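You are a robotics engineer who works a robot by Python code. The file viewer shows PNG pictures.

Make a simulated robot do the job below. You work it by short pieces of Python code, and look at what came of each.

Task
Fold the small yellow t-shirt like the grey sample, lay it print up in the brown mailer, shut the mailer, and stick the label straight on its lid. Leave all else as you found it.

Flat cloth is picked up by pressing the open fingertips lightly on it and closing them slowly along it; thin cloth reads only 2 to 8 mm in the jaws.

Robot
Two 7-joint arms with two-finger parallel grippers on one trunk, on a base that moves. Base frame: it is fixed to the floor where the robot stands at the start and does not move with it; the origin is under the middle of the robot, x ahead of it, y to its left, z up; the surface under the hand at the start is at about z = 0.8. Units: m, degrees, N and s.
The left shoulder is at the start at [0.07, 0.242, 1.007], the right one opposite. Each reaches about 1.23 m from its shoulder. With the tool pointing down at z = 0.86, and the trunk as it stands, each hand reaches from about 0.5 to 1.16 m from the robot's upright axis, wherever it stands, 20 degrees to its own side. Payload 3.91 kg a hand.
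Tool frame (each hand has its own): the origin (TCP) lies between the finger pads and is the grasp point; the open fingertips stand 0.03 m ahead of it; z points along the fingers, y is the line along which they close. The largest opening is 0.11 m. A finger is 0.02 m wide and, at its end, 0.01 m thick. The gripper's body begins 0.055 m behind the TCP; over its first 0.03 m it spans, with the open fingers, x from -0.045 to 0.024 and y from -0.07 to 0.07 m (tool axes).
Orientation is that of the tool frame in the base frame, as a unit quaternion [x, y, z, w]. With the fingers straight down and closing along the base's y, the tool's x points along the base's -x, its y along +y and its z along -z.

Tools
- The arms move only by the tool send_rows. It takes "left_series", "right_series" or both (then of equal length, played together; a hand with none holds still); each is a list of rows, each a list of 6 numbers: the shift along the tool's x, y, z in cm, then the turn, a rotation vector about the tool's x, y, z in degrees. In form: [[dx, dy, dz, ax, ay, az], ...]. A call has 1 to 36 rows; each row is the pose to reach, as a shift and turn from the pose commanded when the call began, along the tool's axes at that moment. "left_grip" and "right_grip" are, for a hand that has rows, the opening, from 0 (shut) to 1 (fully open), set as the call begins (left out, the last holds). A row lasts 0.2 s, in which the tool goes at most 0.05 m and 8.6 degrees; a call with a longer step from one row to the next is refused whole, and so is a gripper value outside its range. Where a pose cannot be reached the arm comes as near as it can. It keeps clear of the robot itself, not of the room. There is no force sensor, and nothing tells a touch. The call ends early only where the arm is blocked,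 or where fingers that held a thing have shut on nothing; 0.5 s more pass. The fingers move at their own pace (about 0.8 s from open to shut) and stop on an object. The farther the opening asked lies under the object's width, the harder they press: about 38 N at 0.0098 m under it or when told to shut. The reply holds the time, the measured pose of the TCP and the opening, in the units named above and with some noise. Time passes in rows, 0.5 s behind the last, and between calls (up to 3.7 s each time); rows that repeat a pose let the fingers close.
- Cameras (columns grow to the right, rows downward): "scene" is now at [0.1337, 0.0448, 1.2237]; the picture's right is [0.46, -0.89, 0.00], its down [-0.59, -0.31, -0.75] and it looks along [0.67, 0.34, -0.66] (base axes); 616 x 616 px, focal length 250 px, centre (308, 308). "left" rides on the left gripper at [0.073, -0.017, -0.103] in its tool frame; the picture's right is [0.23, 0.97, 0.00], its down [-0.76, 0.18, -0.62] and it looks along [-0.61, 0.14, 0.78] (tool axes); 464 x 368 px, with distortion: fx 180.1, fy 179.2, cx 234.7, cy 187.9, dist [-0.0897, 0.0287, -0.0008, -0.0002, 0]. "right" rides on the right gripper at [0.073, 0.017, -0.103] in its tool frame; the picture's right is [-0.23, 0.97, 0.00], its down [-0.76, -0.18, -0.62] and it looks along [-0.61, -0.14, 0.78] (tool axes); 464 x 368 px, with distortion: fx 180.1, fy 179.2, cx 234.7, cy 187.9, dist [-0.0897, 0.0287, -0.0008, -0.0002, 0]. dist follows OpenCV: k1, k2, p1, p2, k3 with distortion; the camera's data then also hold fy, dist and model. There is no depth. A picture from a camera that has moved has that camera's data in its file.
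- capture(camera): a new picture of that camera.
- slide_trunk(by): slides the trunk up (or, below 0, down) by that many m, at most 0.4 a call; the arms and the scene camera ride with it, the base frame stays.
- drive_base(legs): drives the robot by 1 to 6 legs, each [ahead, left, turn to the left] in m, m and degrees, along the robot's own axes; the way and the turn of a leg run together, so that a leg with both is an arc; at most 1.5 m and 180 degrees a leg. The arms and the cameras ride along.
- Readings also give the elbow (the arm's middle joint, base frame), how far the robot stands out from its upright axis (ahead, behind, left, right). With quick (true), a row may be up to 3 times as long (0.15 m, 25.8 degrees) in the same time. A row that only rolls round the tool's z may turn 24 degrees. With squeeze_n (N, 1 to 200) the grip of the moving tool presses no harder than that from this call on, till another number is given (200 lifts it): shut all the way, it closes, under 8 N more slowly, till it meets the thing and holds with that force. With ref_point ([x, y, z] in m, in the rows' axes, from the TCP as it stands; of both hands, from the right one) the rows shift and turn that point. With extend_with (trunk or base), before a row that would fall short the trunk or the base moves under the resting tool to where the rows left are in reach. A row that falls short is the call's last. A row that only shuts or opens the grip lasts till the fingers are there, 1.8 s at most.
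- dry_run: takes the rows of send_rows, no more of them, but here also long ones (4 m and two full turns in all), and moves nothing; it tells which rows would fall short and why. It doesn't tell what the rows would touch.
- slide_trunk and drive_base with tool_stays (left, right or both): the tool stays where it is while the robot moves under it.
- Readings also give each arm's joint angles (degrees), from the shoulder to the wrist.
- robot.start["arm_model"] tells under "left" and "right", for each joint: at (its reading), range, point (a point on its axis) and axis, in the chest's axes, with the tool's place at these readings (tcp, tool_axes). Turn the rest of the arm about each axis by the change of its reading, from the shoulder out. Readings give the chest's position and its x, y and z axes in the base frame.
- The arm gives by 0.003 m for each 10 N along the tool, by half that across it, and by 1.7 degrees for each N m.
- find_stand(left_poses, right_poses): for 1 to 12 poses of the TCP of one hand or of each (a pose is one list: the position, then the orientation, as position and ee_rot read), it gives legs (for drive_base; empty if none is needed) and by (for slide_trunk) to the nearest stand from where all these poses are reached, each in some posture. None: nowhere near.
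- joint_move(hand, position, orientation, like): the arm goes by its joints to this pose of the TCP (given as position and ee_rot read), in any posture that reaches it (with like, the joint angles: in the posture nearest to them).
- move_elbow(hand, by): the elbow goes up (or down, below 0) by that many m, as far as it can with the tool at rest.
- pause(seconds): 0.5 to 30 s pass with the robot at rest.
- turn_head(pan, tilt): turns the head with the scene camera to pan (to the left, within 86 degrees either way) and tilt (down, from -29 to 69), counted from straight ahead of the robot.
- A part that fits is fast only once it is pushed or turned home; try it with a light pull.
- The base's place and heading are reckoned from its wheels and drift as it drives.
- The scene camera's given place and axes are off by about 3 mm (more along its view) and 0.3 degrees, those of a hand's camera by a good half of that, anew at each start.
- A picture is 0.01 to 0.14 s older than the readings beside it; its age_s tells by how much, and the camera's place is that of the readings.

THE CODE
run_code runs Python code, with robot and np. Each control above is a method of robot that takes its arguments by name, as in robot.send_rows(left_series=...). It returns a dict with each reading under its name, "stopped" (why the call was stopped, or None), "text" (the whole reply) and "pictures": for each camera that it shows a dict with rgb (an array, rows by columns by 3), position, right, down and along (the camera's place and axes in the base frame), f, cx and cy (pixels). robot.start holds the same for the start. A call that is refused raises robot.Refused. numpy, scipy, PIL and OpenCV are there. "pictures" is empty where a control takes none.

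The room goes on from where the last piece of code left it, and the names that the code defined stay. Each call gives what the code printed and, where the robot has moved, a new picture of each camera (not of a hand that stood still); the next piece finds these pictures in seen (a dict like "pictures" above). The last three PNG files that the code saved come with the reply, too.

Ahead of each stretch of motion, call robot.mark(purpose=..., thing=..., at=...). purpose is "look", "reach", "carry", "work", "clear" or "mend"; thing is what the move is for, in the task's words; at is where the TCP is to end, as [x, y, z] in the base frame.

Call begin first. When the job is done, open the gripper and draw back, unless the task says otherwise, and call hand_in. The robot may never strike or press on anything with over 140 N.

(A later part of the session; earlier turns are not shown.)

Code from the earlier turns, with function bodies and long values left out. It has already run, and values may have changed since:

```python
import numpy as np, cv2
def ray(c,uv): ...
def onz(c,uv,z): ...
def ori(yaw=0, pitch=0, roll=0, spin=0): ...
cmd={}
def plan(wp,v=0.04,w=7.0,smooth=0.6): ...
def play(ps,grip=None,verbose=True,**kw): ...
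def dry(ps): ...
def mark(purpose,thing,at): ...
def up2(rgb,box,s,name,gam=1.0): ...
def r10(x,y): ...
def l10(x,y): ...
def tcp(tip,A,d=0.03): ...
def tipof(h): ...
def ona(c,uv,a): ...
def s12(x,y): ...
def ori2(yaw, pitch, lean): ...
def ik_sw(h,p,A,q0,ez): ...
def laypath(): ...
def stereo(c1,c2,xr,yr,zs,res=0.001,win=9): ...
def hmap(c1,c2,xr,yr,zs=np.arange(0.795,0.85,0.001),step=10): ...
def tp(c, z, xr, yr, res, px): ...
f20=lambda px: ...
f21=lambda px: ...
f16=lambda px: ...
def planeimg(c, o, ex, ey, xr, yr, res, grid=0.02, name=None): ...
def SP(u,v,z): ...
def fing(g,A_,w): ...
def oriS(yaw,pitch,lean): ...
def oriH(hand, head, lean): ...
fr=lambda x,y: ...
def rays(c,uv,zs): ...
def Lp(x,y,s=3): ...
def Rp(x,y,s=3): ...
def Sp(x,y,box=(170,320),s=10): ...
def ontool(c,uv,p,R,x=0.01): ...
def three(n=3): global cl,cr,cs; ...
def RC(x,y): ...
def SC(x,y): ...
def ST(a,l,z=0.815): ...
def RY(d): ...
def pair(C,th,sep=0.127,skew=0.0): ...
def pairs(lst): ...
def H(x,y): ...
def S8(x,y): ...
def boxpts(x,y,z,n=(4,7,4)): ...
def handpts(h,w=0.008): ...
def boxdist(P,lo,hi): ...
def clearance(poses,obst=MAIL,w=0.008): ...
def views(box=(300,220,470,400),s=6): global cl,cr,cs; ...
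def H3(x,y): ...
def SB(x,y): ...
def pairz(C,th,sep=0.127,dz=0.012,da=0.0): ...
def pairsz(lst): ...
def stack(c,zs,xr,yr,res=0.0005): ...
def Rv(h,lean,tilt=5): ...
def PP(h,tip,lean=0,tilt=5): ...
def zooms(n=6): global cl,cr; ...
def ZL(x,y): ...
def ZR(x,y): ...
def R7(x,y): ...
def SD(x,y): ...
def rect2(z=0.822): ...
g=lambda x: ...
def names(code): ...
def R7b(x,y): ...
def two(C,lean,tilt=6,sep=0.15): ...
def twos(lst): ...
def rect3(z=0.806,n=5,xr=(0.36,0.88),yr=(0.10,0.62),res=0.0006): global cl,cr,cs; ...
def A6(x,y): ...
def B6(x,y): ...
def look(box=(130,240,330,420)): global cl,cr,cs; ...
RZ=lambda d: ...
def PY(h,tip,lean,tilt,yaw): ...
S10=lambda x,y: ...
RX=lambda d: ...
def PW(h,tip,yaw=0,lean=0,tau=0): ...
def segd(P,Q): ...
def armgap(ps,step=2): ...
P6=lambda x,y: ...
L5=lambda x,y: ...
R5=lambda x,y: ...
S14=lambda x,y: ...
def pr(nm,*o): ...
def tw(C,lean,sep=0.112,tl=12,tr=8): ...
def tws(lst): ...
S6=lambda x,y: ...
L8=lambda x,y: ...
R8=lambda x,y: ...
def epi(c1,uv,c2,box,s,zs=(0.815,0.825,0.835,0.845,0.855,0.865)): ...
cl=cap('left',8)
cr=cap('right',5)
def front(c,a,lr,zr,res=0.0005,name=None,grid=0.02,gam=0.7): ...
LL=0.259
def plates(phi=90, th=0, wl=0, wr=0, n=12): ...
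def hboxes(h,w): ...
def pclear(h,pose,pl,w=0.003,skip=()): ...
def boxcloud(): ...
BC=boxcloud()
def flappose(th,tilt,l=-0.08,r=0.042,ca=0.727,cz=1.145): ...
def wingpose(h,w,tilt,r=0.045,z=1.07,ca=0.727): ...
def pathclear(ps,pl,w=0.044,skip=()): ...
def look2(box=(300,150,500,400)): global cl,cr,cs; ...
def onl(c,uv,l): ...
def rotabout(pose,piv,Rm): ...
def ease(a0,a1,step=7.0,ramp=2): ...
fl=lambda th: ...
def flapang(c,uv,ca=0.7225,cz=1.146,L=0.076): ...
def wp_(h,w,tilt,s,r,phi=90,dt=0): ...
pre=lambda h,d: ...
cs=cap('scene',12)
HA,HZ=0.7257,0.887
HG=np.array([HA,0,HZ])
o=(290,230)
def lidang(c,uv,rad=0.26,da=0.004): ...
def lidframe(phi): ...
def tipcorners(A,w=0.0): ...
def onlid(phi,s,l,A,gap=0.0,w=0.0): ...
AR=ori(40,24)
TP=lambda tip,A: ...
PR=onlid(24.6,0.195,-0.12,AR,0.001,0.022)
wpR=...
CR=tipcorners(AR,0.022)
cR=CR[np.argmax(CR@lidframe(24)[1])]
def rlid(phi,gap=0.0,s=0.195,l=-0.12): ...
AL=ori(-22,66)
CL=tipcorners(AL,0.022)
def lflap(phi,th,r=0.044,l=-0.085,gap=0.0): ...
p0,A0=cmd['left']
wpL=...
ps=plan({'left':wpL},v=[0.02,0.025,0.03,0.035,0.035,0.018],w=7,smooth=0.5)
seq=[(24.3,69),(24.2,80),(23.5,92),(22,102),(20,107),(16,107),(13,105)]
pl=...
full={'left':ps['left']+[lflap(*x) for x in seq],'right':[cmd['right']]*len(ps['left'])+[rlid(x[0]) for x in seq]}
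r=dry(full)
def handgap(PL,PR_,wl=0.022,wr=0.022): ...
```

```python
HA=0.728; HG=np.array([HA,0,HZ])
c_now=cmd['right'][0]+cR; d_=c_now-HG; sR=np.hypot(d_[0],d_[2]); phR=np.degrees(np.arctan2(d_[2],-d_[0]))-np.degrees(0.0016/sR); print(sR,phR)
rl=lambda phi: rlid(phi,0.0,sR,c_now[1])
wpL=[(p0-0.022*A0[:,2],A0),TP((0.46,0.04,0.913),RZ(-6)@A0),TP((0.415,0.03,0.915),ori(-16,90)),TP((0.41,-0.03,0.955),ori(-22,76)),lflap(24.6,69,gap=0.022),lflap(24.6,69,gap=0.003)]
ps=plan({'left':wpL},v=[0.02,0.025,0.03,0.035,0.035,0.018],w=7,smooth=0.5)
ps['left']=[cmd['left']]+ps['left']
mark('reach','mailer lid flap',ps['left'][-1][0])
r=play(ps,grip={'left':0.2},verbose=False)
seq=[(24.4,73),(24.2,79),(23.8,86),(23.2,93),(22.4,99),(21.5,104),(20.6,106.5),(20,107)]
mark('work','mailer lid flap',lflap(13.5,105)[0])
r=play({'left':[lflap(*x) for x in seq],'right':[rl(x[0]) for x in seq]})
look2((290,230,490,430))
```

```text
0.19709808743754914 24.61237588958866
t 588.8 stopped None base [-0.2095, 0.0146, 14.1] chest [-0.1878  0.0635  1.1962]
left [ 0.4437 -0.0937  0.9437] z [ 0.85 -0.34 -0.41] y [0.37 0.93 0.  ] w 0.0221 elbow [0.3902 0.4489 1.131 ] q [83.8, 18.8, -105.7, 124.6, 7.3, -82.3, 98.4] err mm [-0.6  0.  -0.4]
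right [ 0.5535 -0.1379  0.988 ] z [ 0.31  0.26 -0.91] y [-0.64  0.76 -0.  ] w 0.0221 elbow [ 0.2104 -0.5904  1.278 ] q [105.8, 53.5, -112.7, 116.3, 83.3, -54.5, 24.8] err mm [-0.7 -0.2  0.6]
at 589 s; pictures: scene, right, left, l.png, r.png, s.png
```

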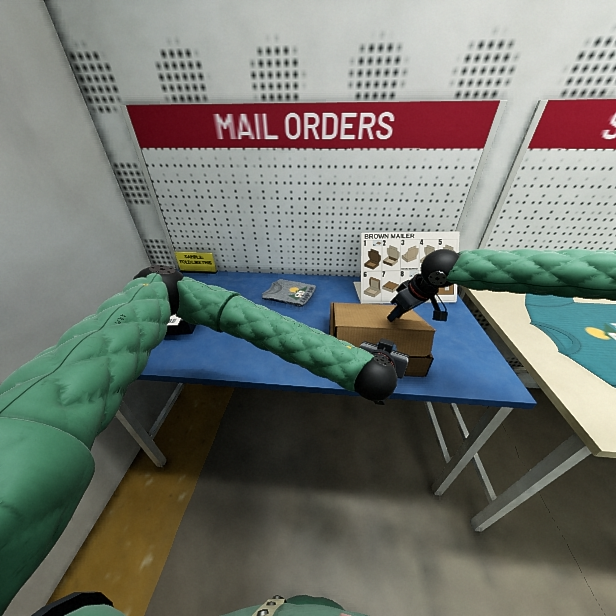

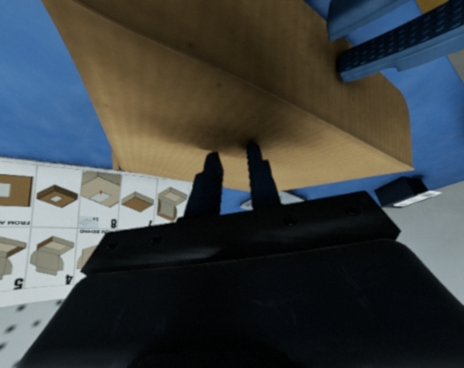

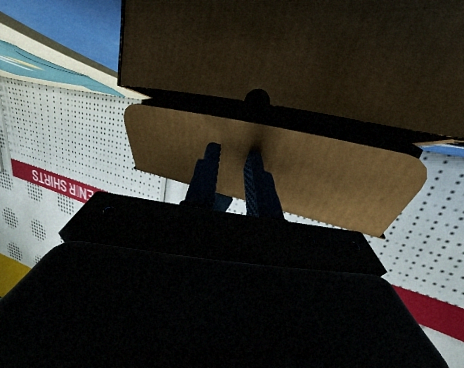

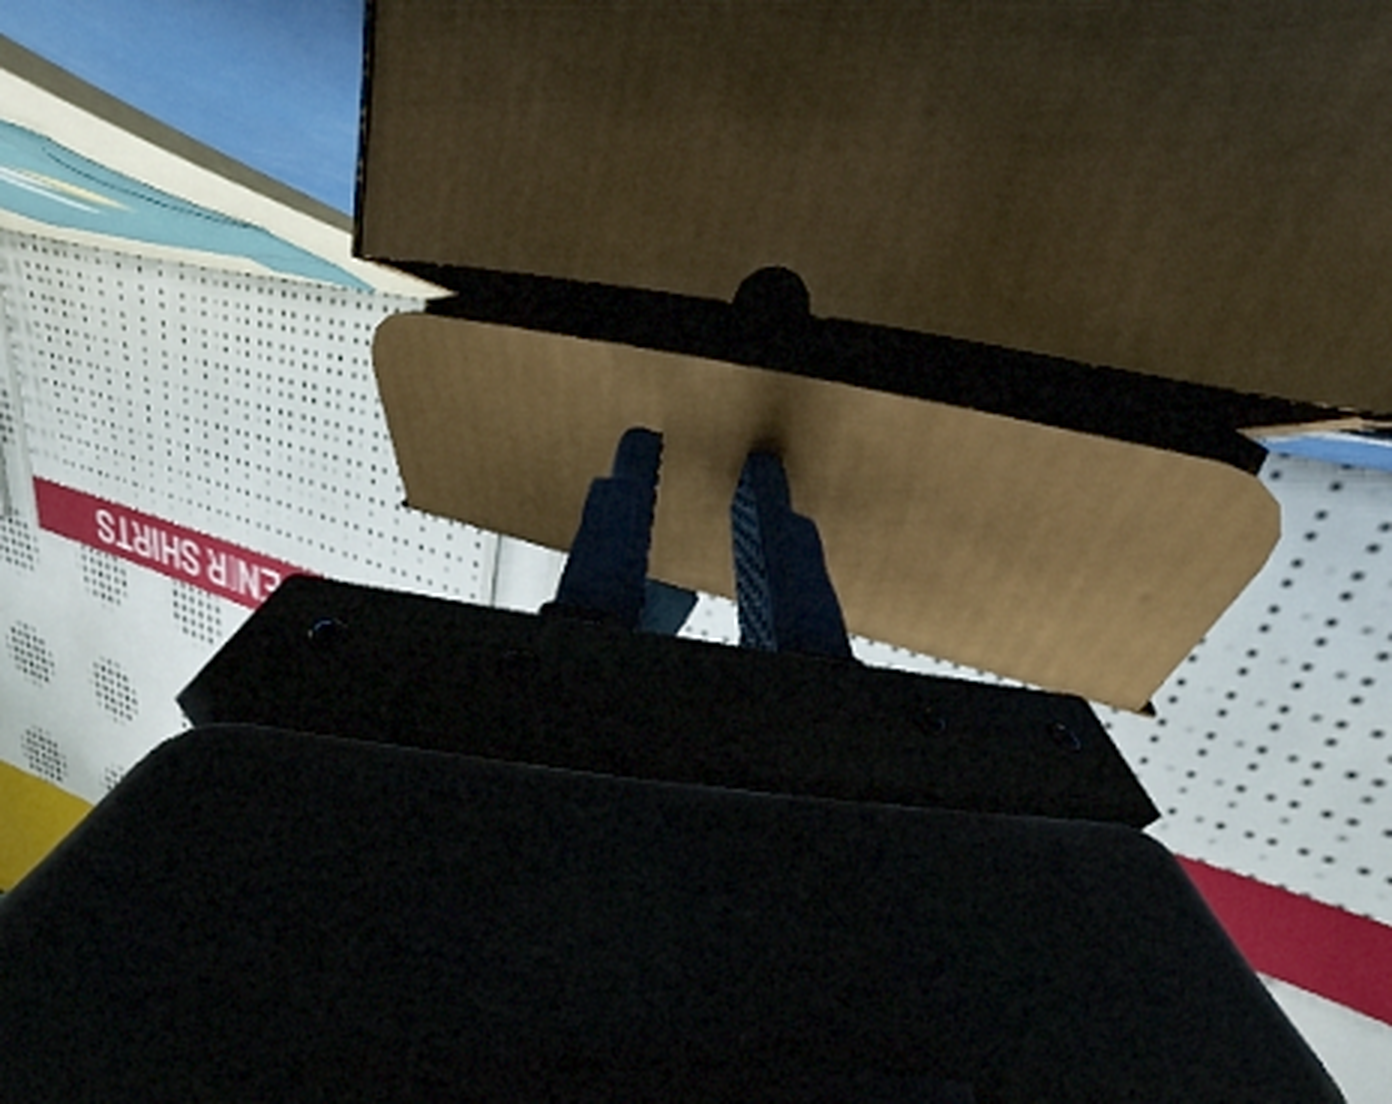

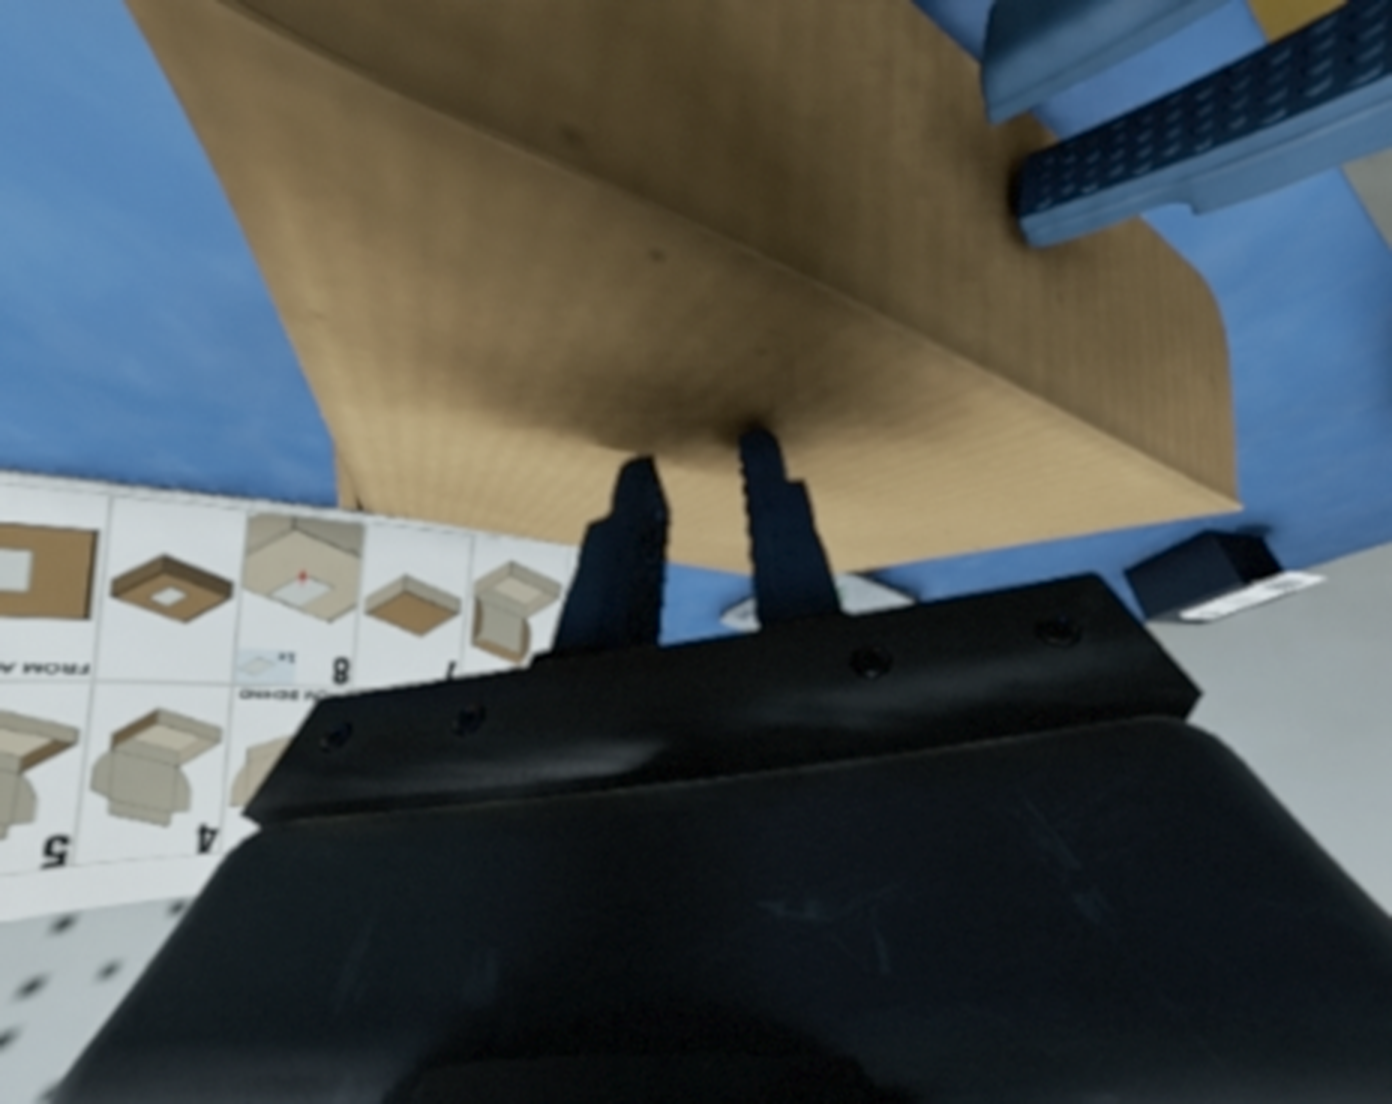

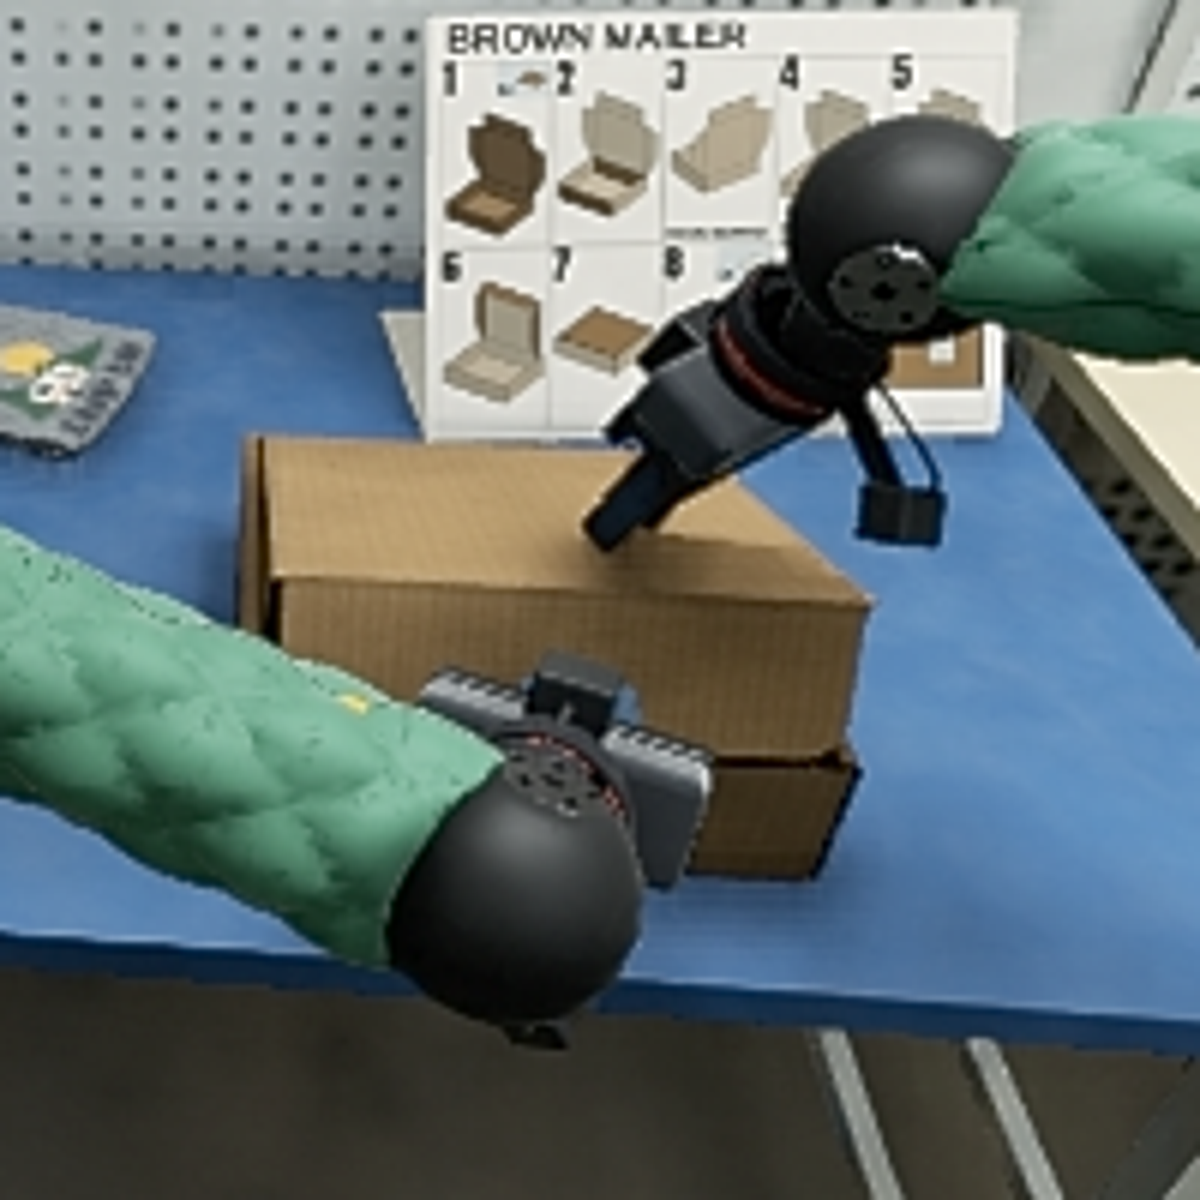

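```python
pr('crease R',(cs,Sp(873,603,o,6)),(cl,H3(403,503)))
pr('crease L',(cs,Sp(270,577,o,6)),(cl,H3(1156,714)),(cr,H3(1240,510)))
pr('wall FR',(cs,Sp(862,768,o,6)),(cl,H3(354,256)))
print('FR scene',np.round(onz(cs,Sp(862,768,o,6),0.886),4),'BL',np.round(onz(cs,Sp(244,435,o,6),0.886),4))
print('FR left cam',np.round(onl(cl,H3(354,256),-0.2435),4),'notch',np.round(onl(cl,H3(772,310),-0.094),4))
print('BR right cam',np.round(onz(cr,H3(340,508),0.886),4))
# flap lower edge: plane through left cam and edge, plane through right cam and edge, scene
def edgepts(c,uvs): return [ray(c,uv) for uv in uvs]
def plane(c,u1,u2): n=np.cross(ray(c,u1),ray(c,u2)); n/=np.linalg.norm(n); return n,n@c['position']
def line_at(pls,l):
    A_=np.array([[n[0],n[2]] for n,d in pls]); b_=np.array([d-n[1]*l for n,d in pls]); return np.linalg.lstsq(A_,b_,rcond=None)[0]
pe=[plane(cl,H3(430,312),H3(1200,460)),plane(cr,H3(912,0),H3(1175,250))]
pc=[plane(cl,H3(420,506),H3(1140,711)),plane(cr,H3(225,0),H3(1225,505))]
for l in (-0.2,-0.094,0.0): print(l,'edge',np.round(line_at(pe,l),4),'crease',np.round(line_at(pc,l),4))
pw=[plane(cl,H3(370,258),H3(1340,406))]
print('wall top z at a=.478',[np.round(ona(cl,H3(*uv),0.478),4) for uv in ((370,258),(700,298),(1000,348),(1340,406))])
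```

```text
crease R [ 0.498 -0.232  0.974] [0.0052 0.0052]
crease L [0.498 0.043 0.973] [0.0018 0.0018 0.0018]
wall FR [ 0.478 -0.245  0.887] [0.0052 0.0052]
FR scene [ 0.4853 -0.244   0.886 ] BL [0.7469 0.0565 0.886 ]
FR left cam [ 0.4711 -0.2435  0.8855] notch [ 0.4589 -0.094   0.8882]
BR right cam [ 0.7378 -0.2435  0.886 ]
-0.2 edge [0.4653 0.9008] crease [0.4959 0.9722]
-0.094 edge [0.4656 0.9014] crease [0.4966 0.9724]
0.0 edge [0.4659 0.9019] crease [0.4972 0.9726]
wall top z at a=.478 [array([ 0.478 , -0.2442,  0.8839]), array([ 0.478 , -0.1197,  0.8835]), array([ 0.478 , -0.0378,  0.8836]), array([0.478 , 0.0373, 0.8832])]
at 589 s; pictures: none, as the robot has not moved
```

```python
HA=0.7395; HG=np.array([HA,0,HZ])
c_now=cmd['right'][0]+cR; d_=c_now-HG; sR=np.hypot(d_[0],d_[2]); phR=np.degrees(np.arctan2(d_[2],-d_[0]))-np.degrees(0.0016/sR); print(sR,phR)
rl=lambda phi: rlid(phi,0.0,sR,c_now[1])
cloc=np.array([0.01,0.0205,0.03]); clow=cmd['left'][0]+cmd['left'][1]@cloc; print('low corner',clow, [np.round(cmd['left'][0]+c,4) for c in CL])
def lpose(c,pitch): A=ori(-22,pitch); return (np.array(c)-A@cloc,A)
ss=np.array([0,0.06,0.18,0.35,0.55,0.74,0.9,1.0]); dphi=np.array([0.35,0.55,0.75,0.95,1.2,1.45,1.65,1.8])
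u,n=lidframe(phR-1.8); print('crease then',HG+LL*u)
ce=np.array([0.4915,clow[1],clow[2]-0.003])
ps={'left':[lpose(clow+(ce-clow)*s,66+27*min(1,s*1.05)) for s in ss],'right':[rl(phR-d) for d in dphi]}
pl=plates(17.5,106,91,91); pl['box']=BC+np.array([0.016,0,0]); pl['table']=np.array([(0.415,l,z) for l in np.linspace(-0.4,0.2,61) for z in (0.77,0.8)])
print(pclear('left',ps['left'][-1],pl,0.022)); print(pclear('left',lpose(ce+np.array([-0.004,0,-0.024]),93),pl,0.022))
r=dry(ps)
```

```text
0.20791764463843676 18.916107482467275
low corner [ 0.47366442 -0.08347634  0.92276388] [array([ 0.4737, -0.0835,  0.9228]), array([ 0.4583, -0.1215,  0.9228]), array([ 0.4812, -0.0865,  0.941 ]), array([ 0.4658, -0.1245,  0.941 ])]
crease then [0.49197103 0.         0.96322603]
{'lid': (0.025, 'f+'), 'flap': (0.0, 'f+'), 'wl': (0.083, 'body'), 'wr': (0.11, 'f-'), 'box': (0.032, 'g+'), 'table': (0.042, 'cam')}
{'lid': (0.049, 'f+'), 'flap': (0.003, 'f+'), 'wl': (0.087, 'body'), 'wr': (0.111, 'f-'), 'box': (0.008, 'f+'), 'table': (0.038, 'cam')}
dry: 8 rows; every row is in reach
at 589 s; pictures: scene
```

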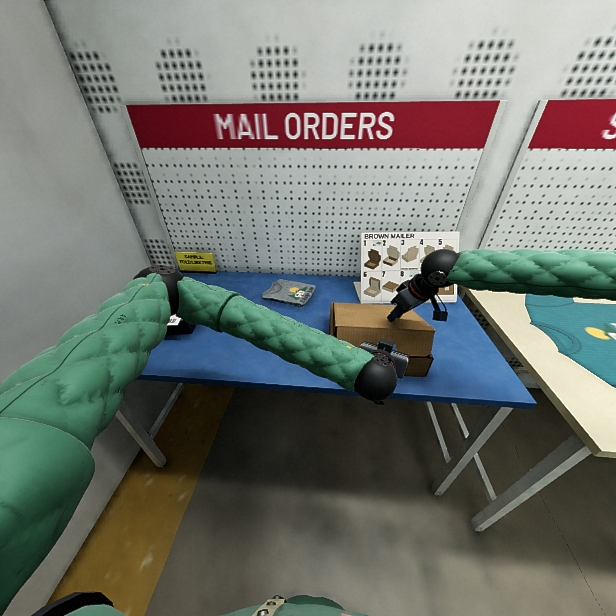

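```python
dphi=np.array([0.35,0.5,0.62,0.75,0.9,1.08,1.25,1.4]); ce=np.array([0.4925,clow[1],clow[2]-0.002])
ps={'left':[lpose(clow+(ce-clow)*s,66+27*min(1,s*1.05)) for s in ss],'right':[rl(phR-d) for d in dphi]}
mark('work','mailer lid flap',ps['left'][-1][0])
r=play(ps); look2((290,230,490,430))
```

```text
t 590.8 stopped None base [-0.2095, 0.0146, 14.1] chest [-0.1877  0.0635  1.1959]
left [ 0.4546 -0.0906  0.9282] z [ 0.93 -0.37  0.05] y [0.37 0.93 0.  ] w 0.0218 elbow [0.3829 0.4446 1.081 ] q [78.8, 18.1, -113.1, 120.3, -28.0, -87.1, 106.6] err mm [-2.   0.5 -1. ]
right [ 0.5524 -0.1382  0.9837] z [ 0.32  0.26 -0.91] y [-0.64  0.77 -0.  ] w 0.0218 elbow [ 0.2102 -0.5914  1.276 ] q [105.5, 53.6, -112.8, 116.5, 82.8, -54.3, 25.0] err mm [-0.2 -0.6  1.1]
at 591 s; pictures: scene, right, left, l.png, r.png, s.png
```

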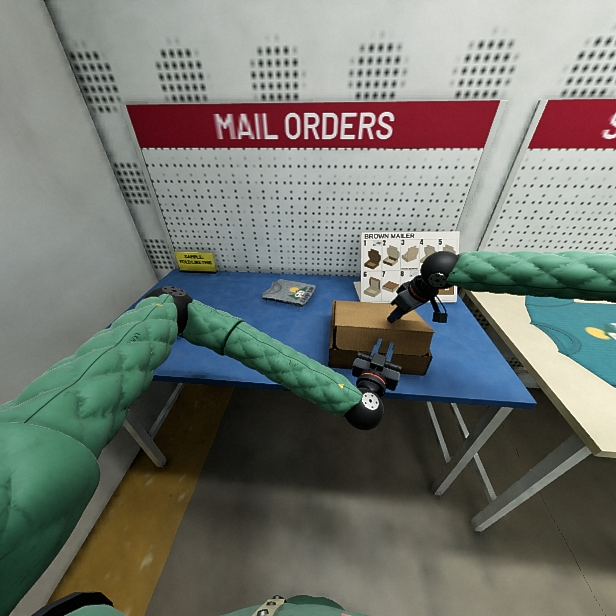

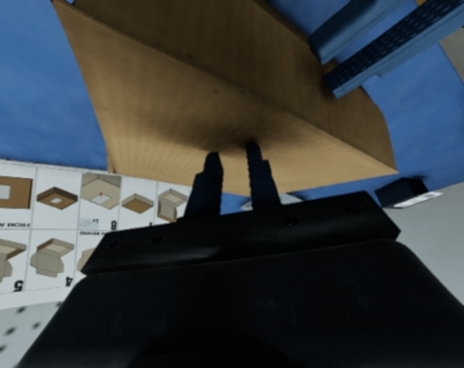

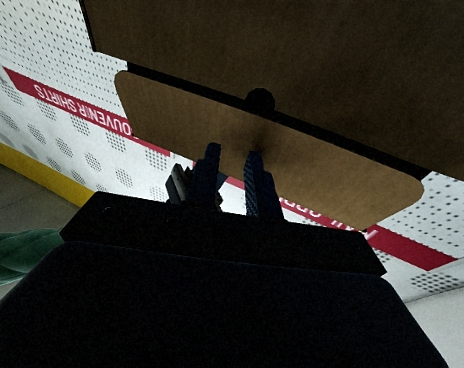

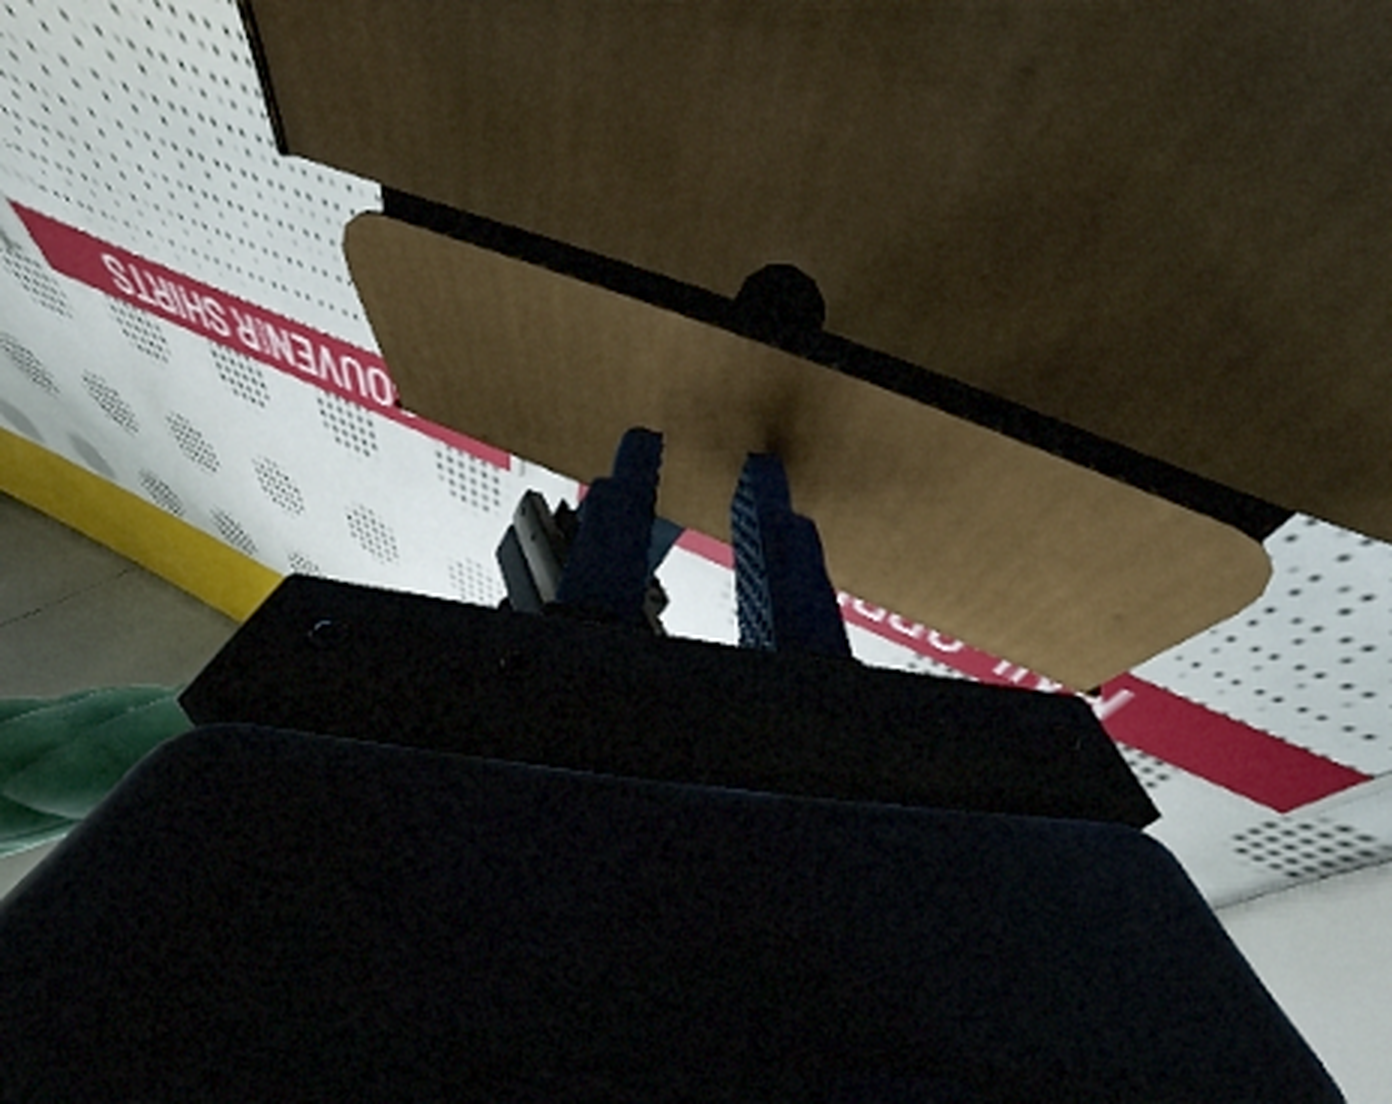

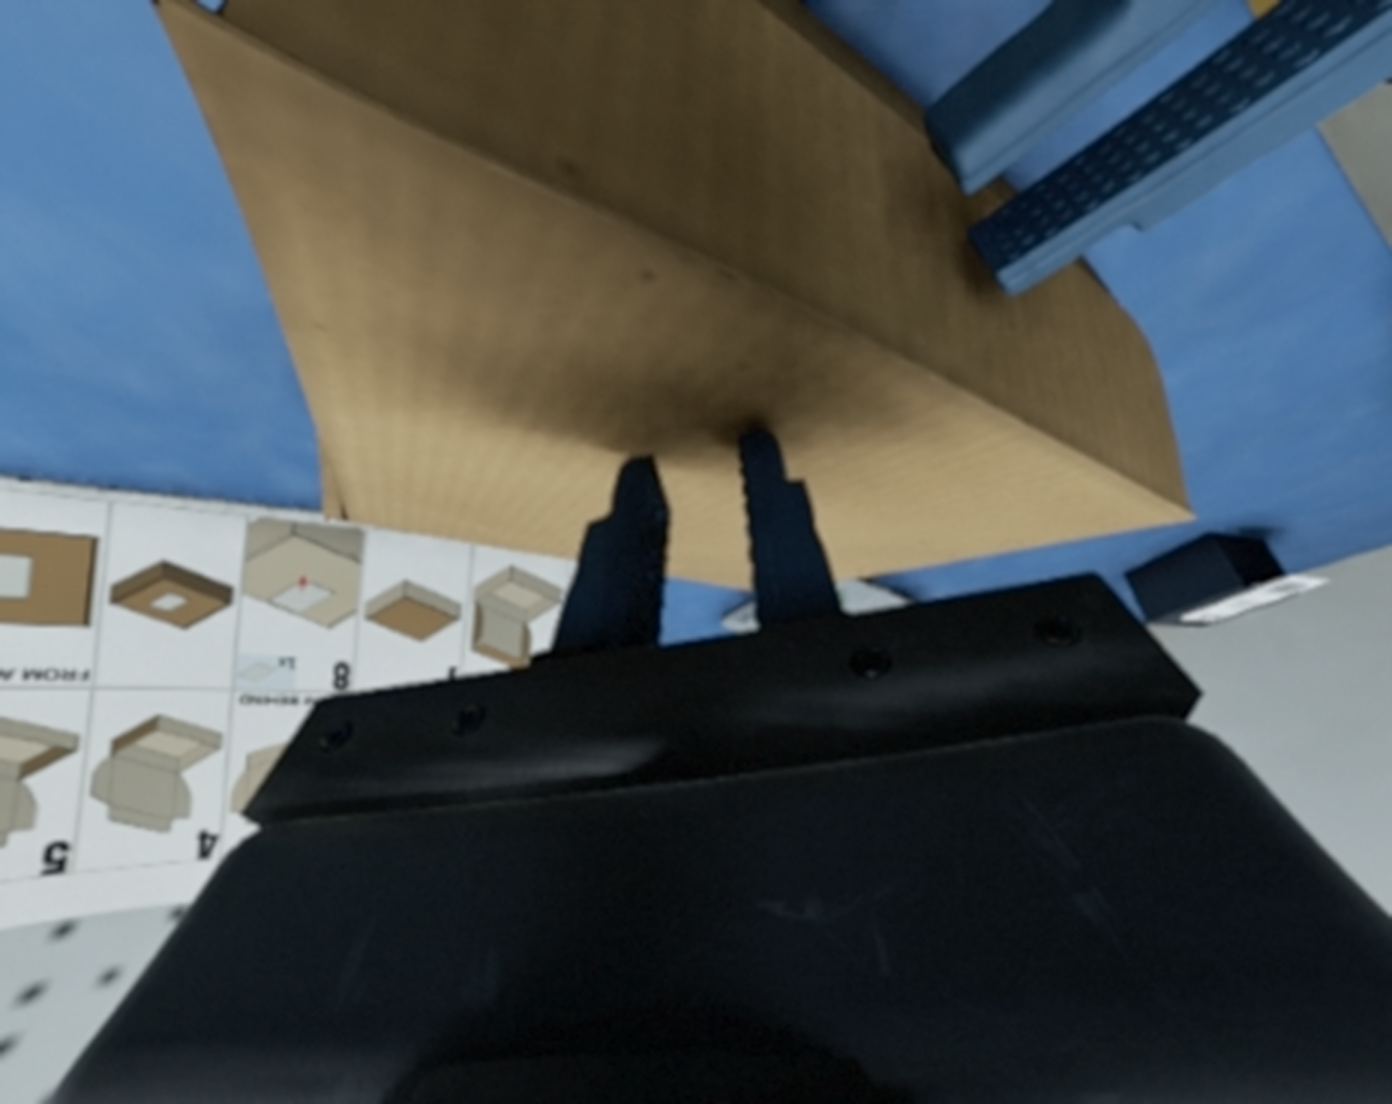

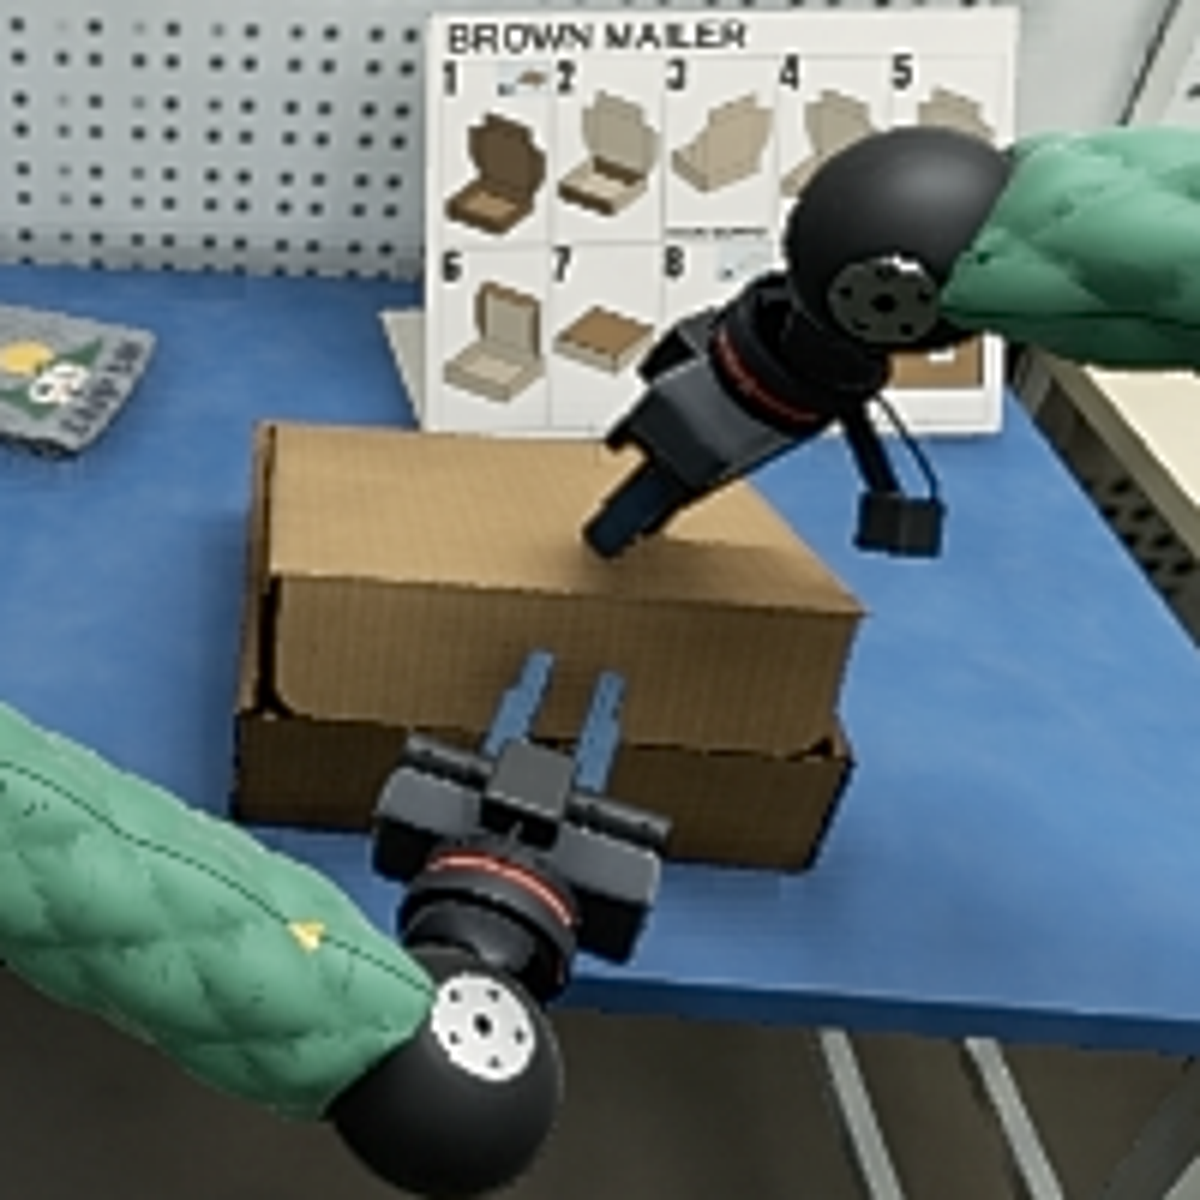

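```python
print('FR',np.round(onz(cs,Sp(854,764,o,6),0.886),4),'FL',np.round(onz(cs,Sp(236,711,o,6),0.886),4),'BL',np.round(onz(cs,Sp(254,423,o,6),0.886),4))
print('BR right cam',np.round(onz(cr,H3(326,517),0.886),4))
pe=[plane(cl,H3(400,216),H3(1200,515)),plane(cr,H3(760,0),H3(1110,290))]
pc=[plane(cl,H3(420,412),H3(1085,691)),plane(cr,H3(190,14),H3(1180,512))]
pw=[plane(cl,H3(300,156),H3(1380,540)),plane(cs,Sp(250,712,o,6),Sp(840,763,o,6))]
for l in (-0.2,-0.094,0.0): print(l,'edge',np.round(line_at(pe,l),4),'crease',np.round(line_at(pc,l),4),'wall',np.round(line_at(pw,l),4))
print('wall by left cam z=.885',[np.round(onz(cl,H3(*uv),0.885),4) for uv in ((300,156),(700,286),(1000,394),(1380,540))])
up2(cr['rgb'],(220,0,420,180),6,'r.png',0.6)
```

```text
FR [ 0.4875 -0.2408  0.886 ] FL [0.4985 0.0568 0.886 ] BL [0.7609 0.0503 0.886 ]
BR right cam [ 0.7408 -0.25    0.886 ]
-0.2 edge [0.4791 0.8898] crease [0.4998 0.9649] wall [0.4892 0.8857]
-0.094 edge [0.482  0.8902] crease [0.5035 0.9648] wall [0.4932 0.8858]
0.0 edge [0.4845 0.8906] crease [0.5068 0.9648] wall [0.4967 0.8859]
wall by left cam z=.885 [array([ 0.4849, -0.2457,  0.885 ]), array([ 0.4891, -0.1184,  0.885 ]), array([ 0.4929, -0.0427,  0.885 ]), array([0.4948, 0.0434, 0.885 ])]
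at 591 s; pictures: r.png
```

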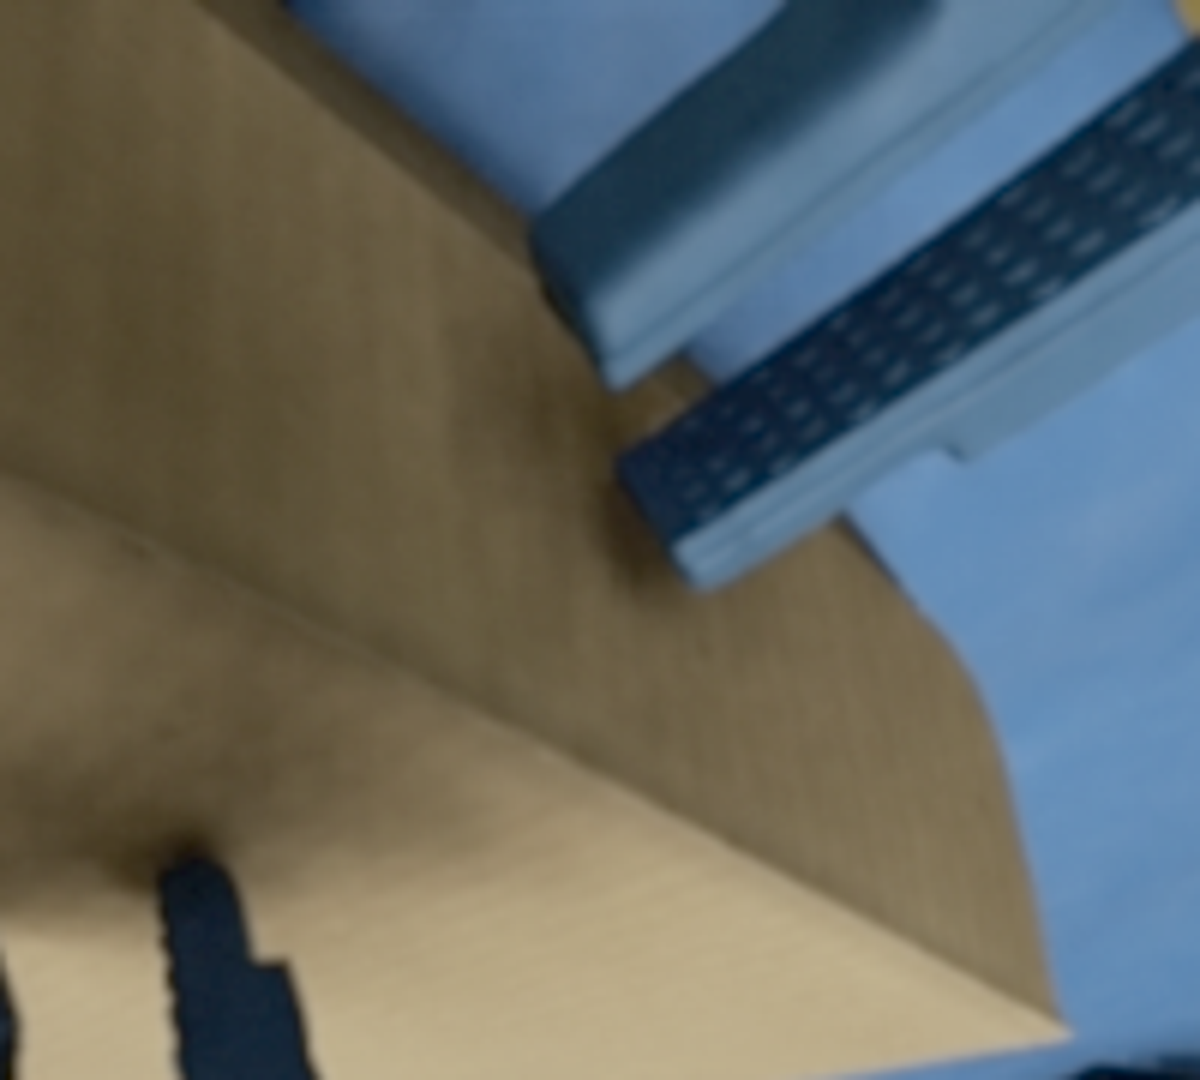

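```python
print('card',np.round(onz(cs,Sp(425,436,o,6),0.80),3),np.round(onz(cs,Sp(1000,432,o,6),0.80),3))
p0,A0=cmd['right']; u,n=lidframe(17.5)
mark('mend','brown mailer',(0.72,-0.10,0.915))
r=play({'right':[(p0-0.004*n,A0),(p0-0.010*n-0.004*u,A0)]})
look2((290,230,490,430))
```

```text
card [ 0.884 -0.079  0.8  ] [ 0.924 -0.502  0.8  ]
t 591.7 stopped None base [-0.2095, 0.0146, 14.0] chest [-0.1877  0.0637  1.1959]
left [ 0.4561 -0.0903  0.9285] z [ 0.93 -0.37  0.05] y [0.37 0.93 0.  ] w 0.0221 elbow [0.3829 0.4446 1.081 ] q [78.9, 18.2, -113.0, 120.2, -28.0, -87.0, 106.6] err mm [-0.5  0.7 -0.7]
right [ 0.5591 -0.1378  0.9916] z [ 0.31  0.26 -0.91] y [-0.64  0.76 -0.  ] w 0.0221 elbow [ 0.2119 -0.5887  1.279 ] q [105.8, 53.2, -112.3, 115.6, 83.9, -54.8, 24.1] err mm [-0.3 -0.2  0.7]
at 592 s; pictures: scene, right, l.png, r.png, s.png
```

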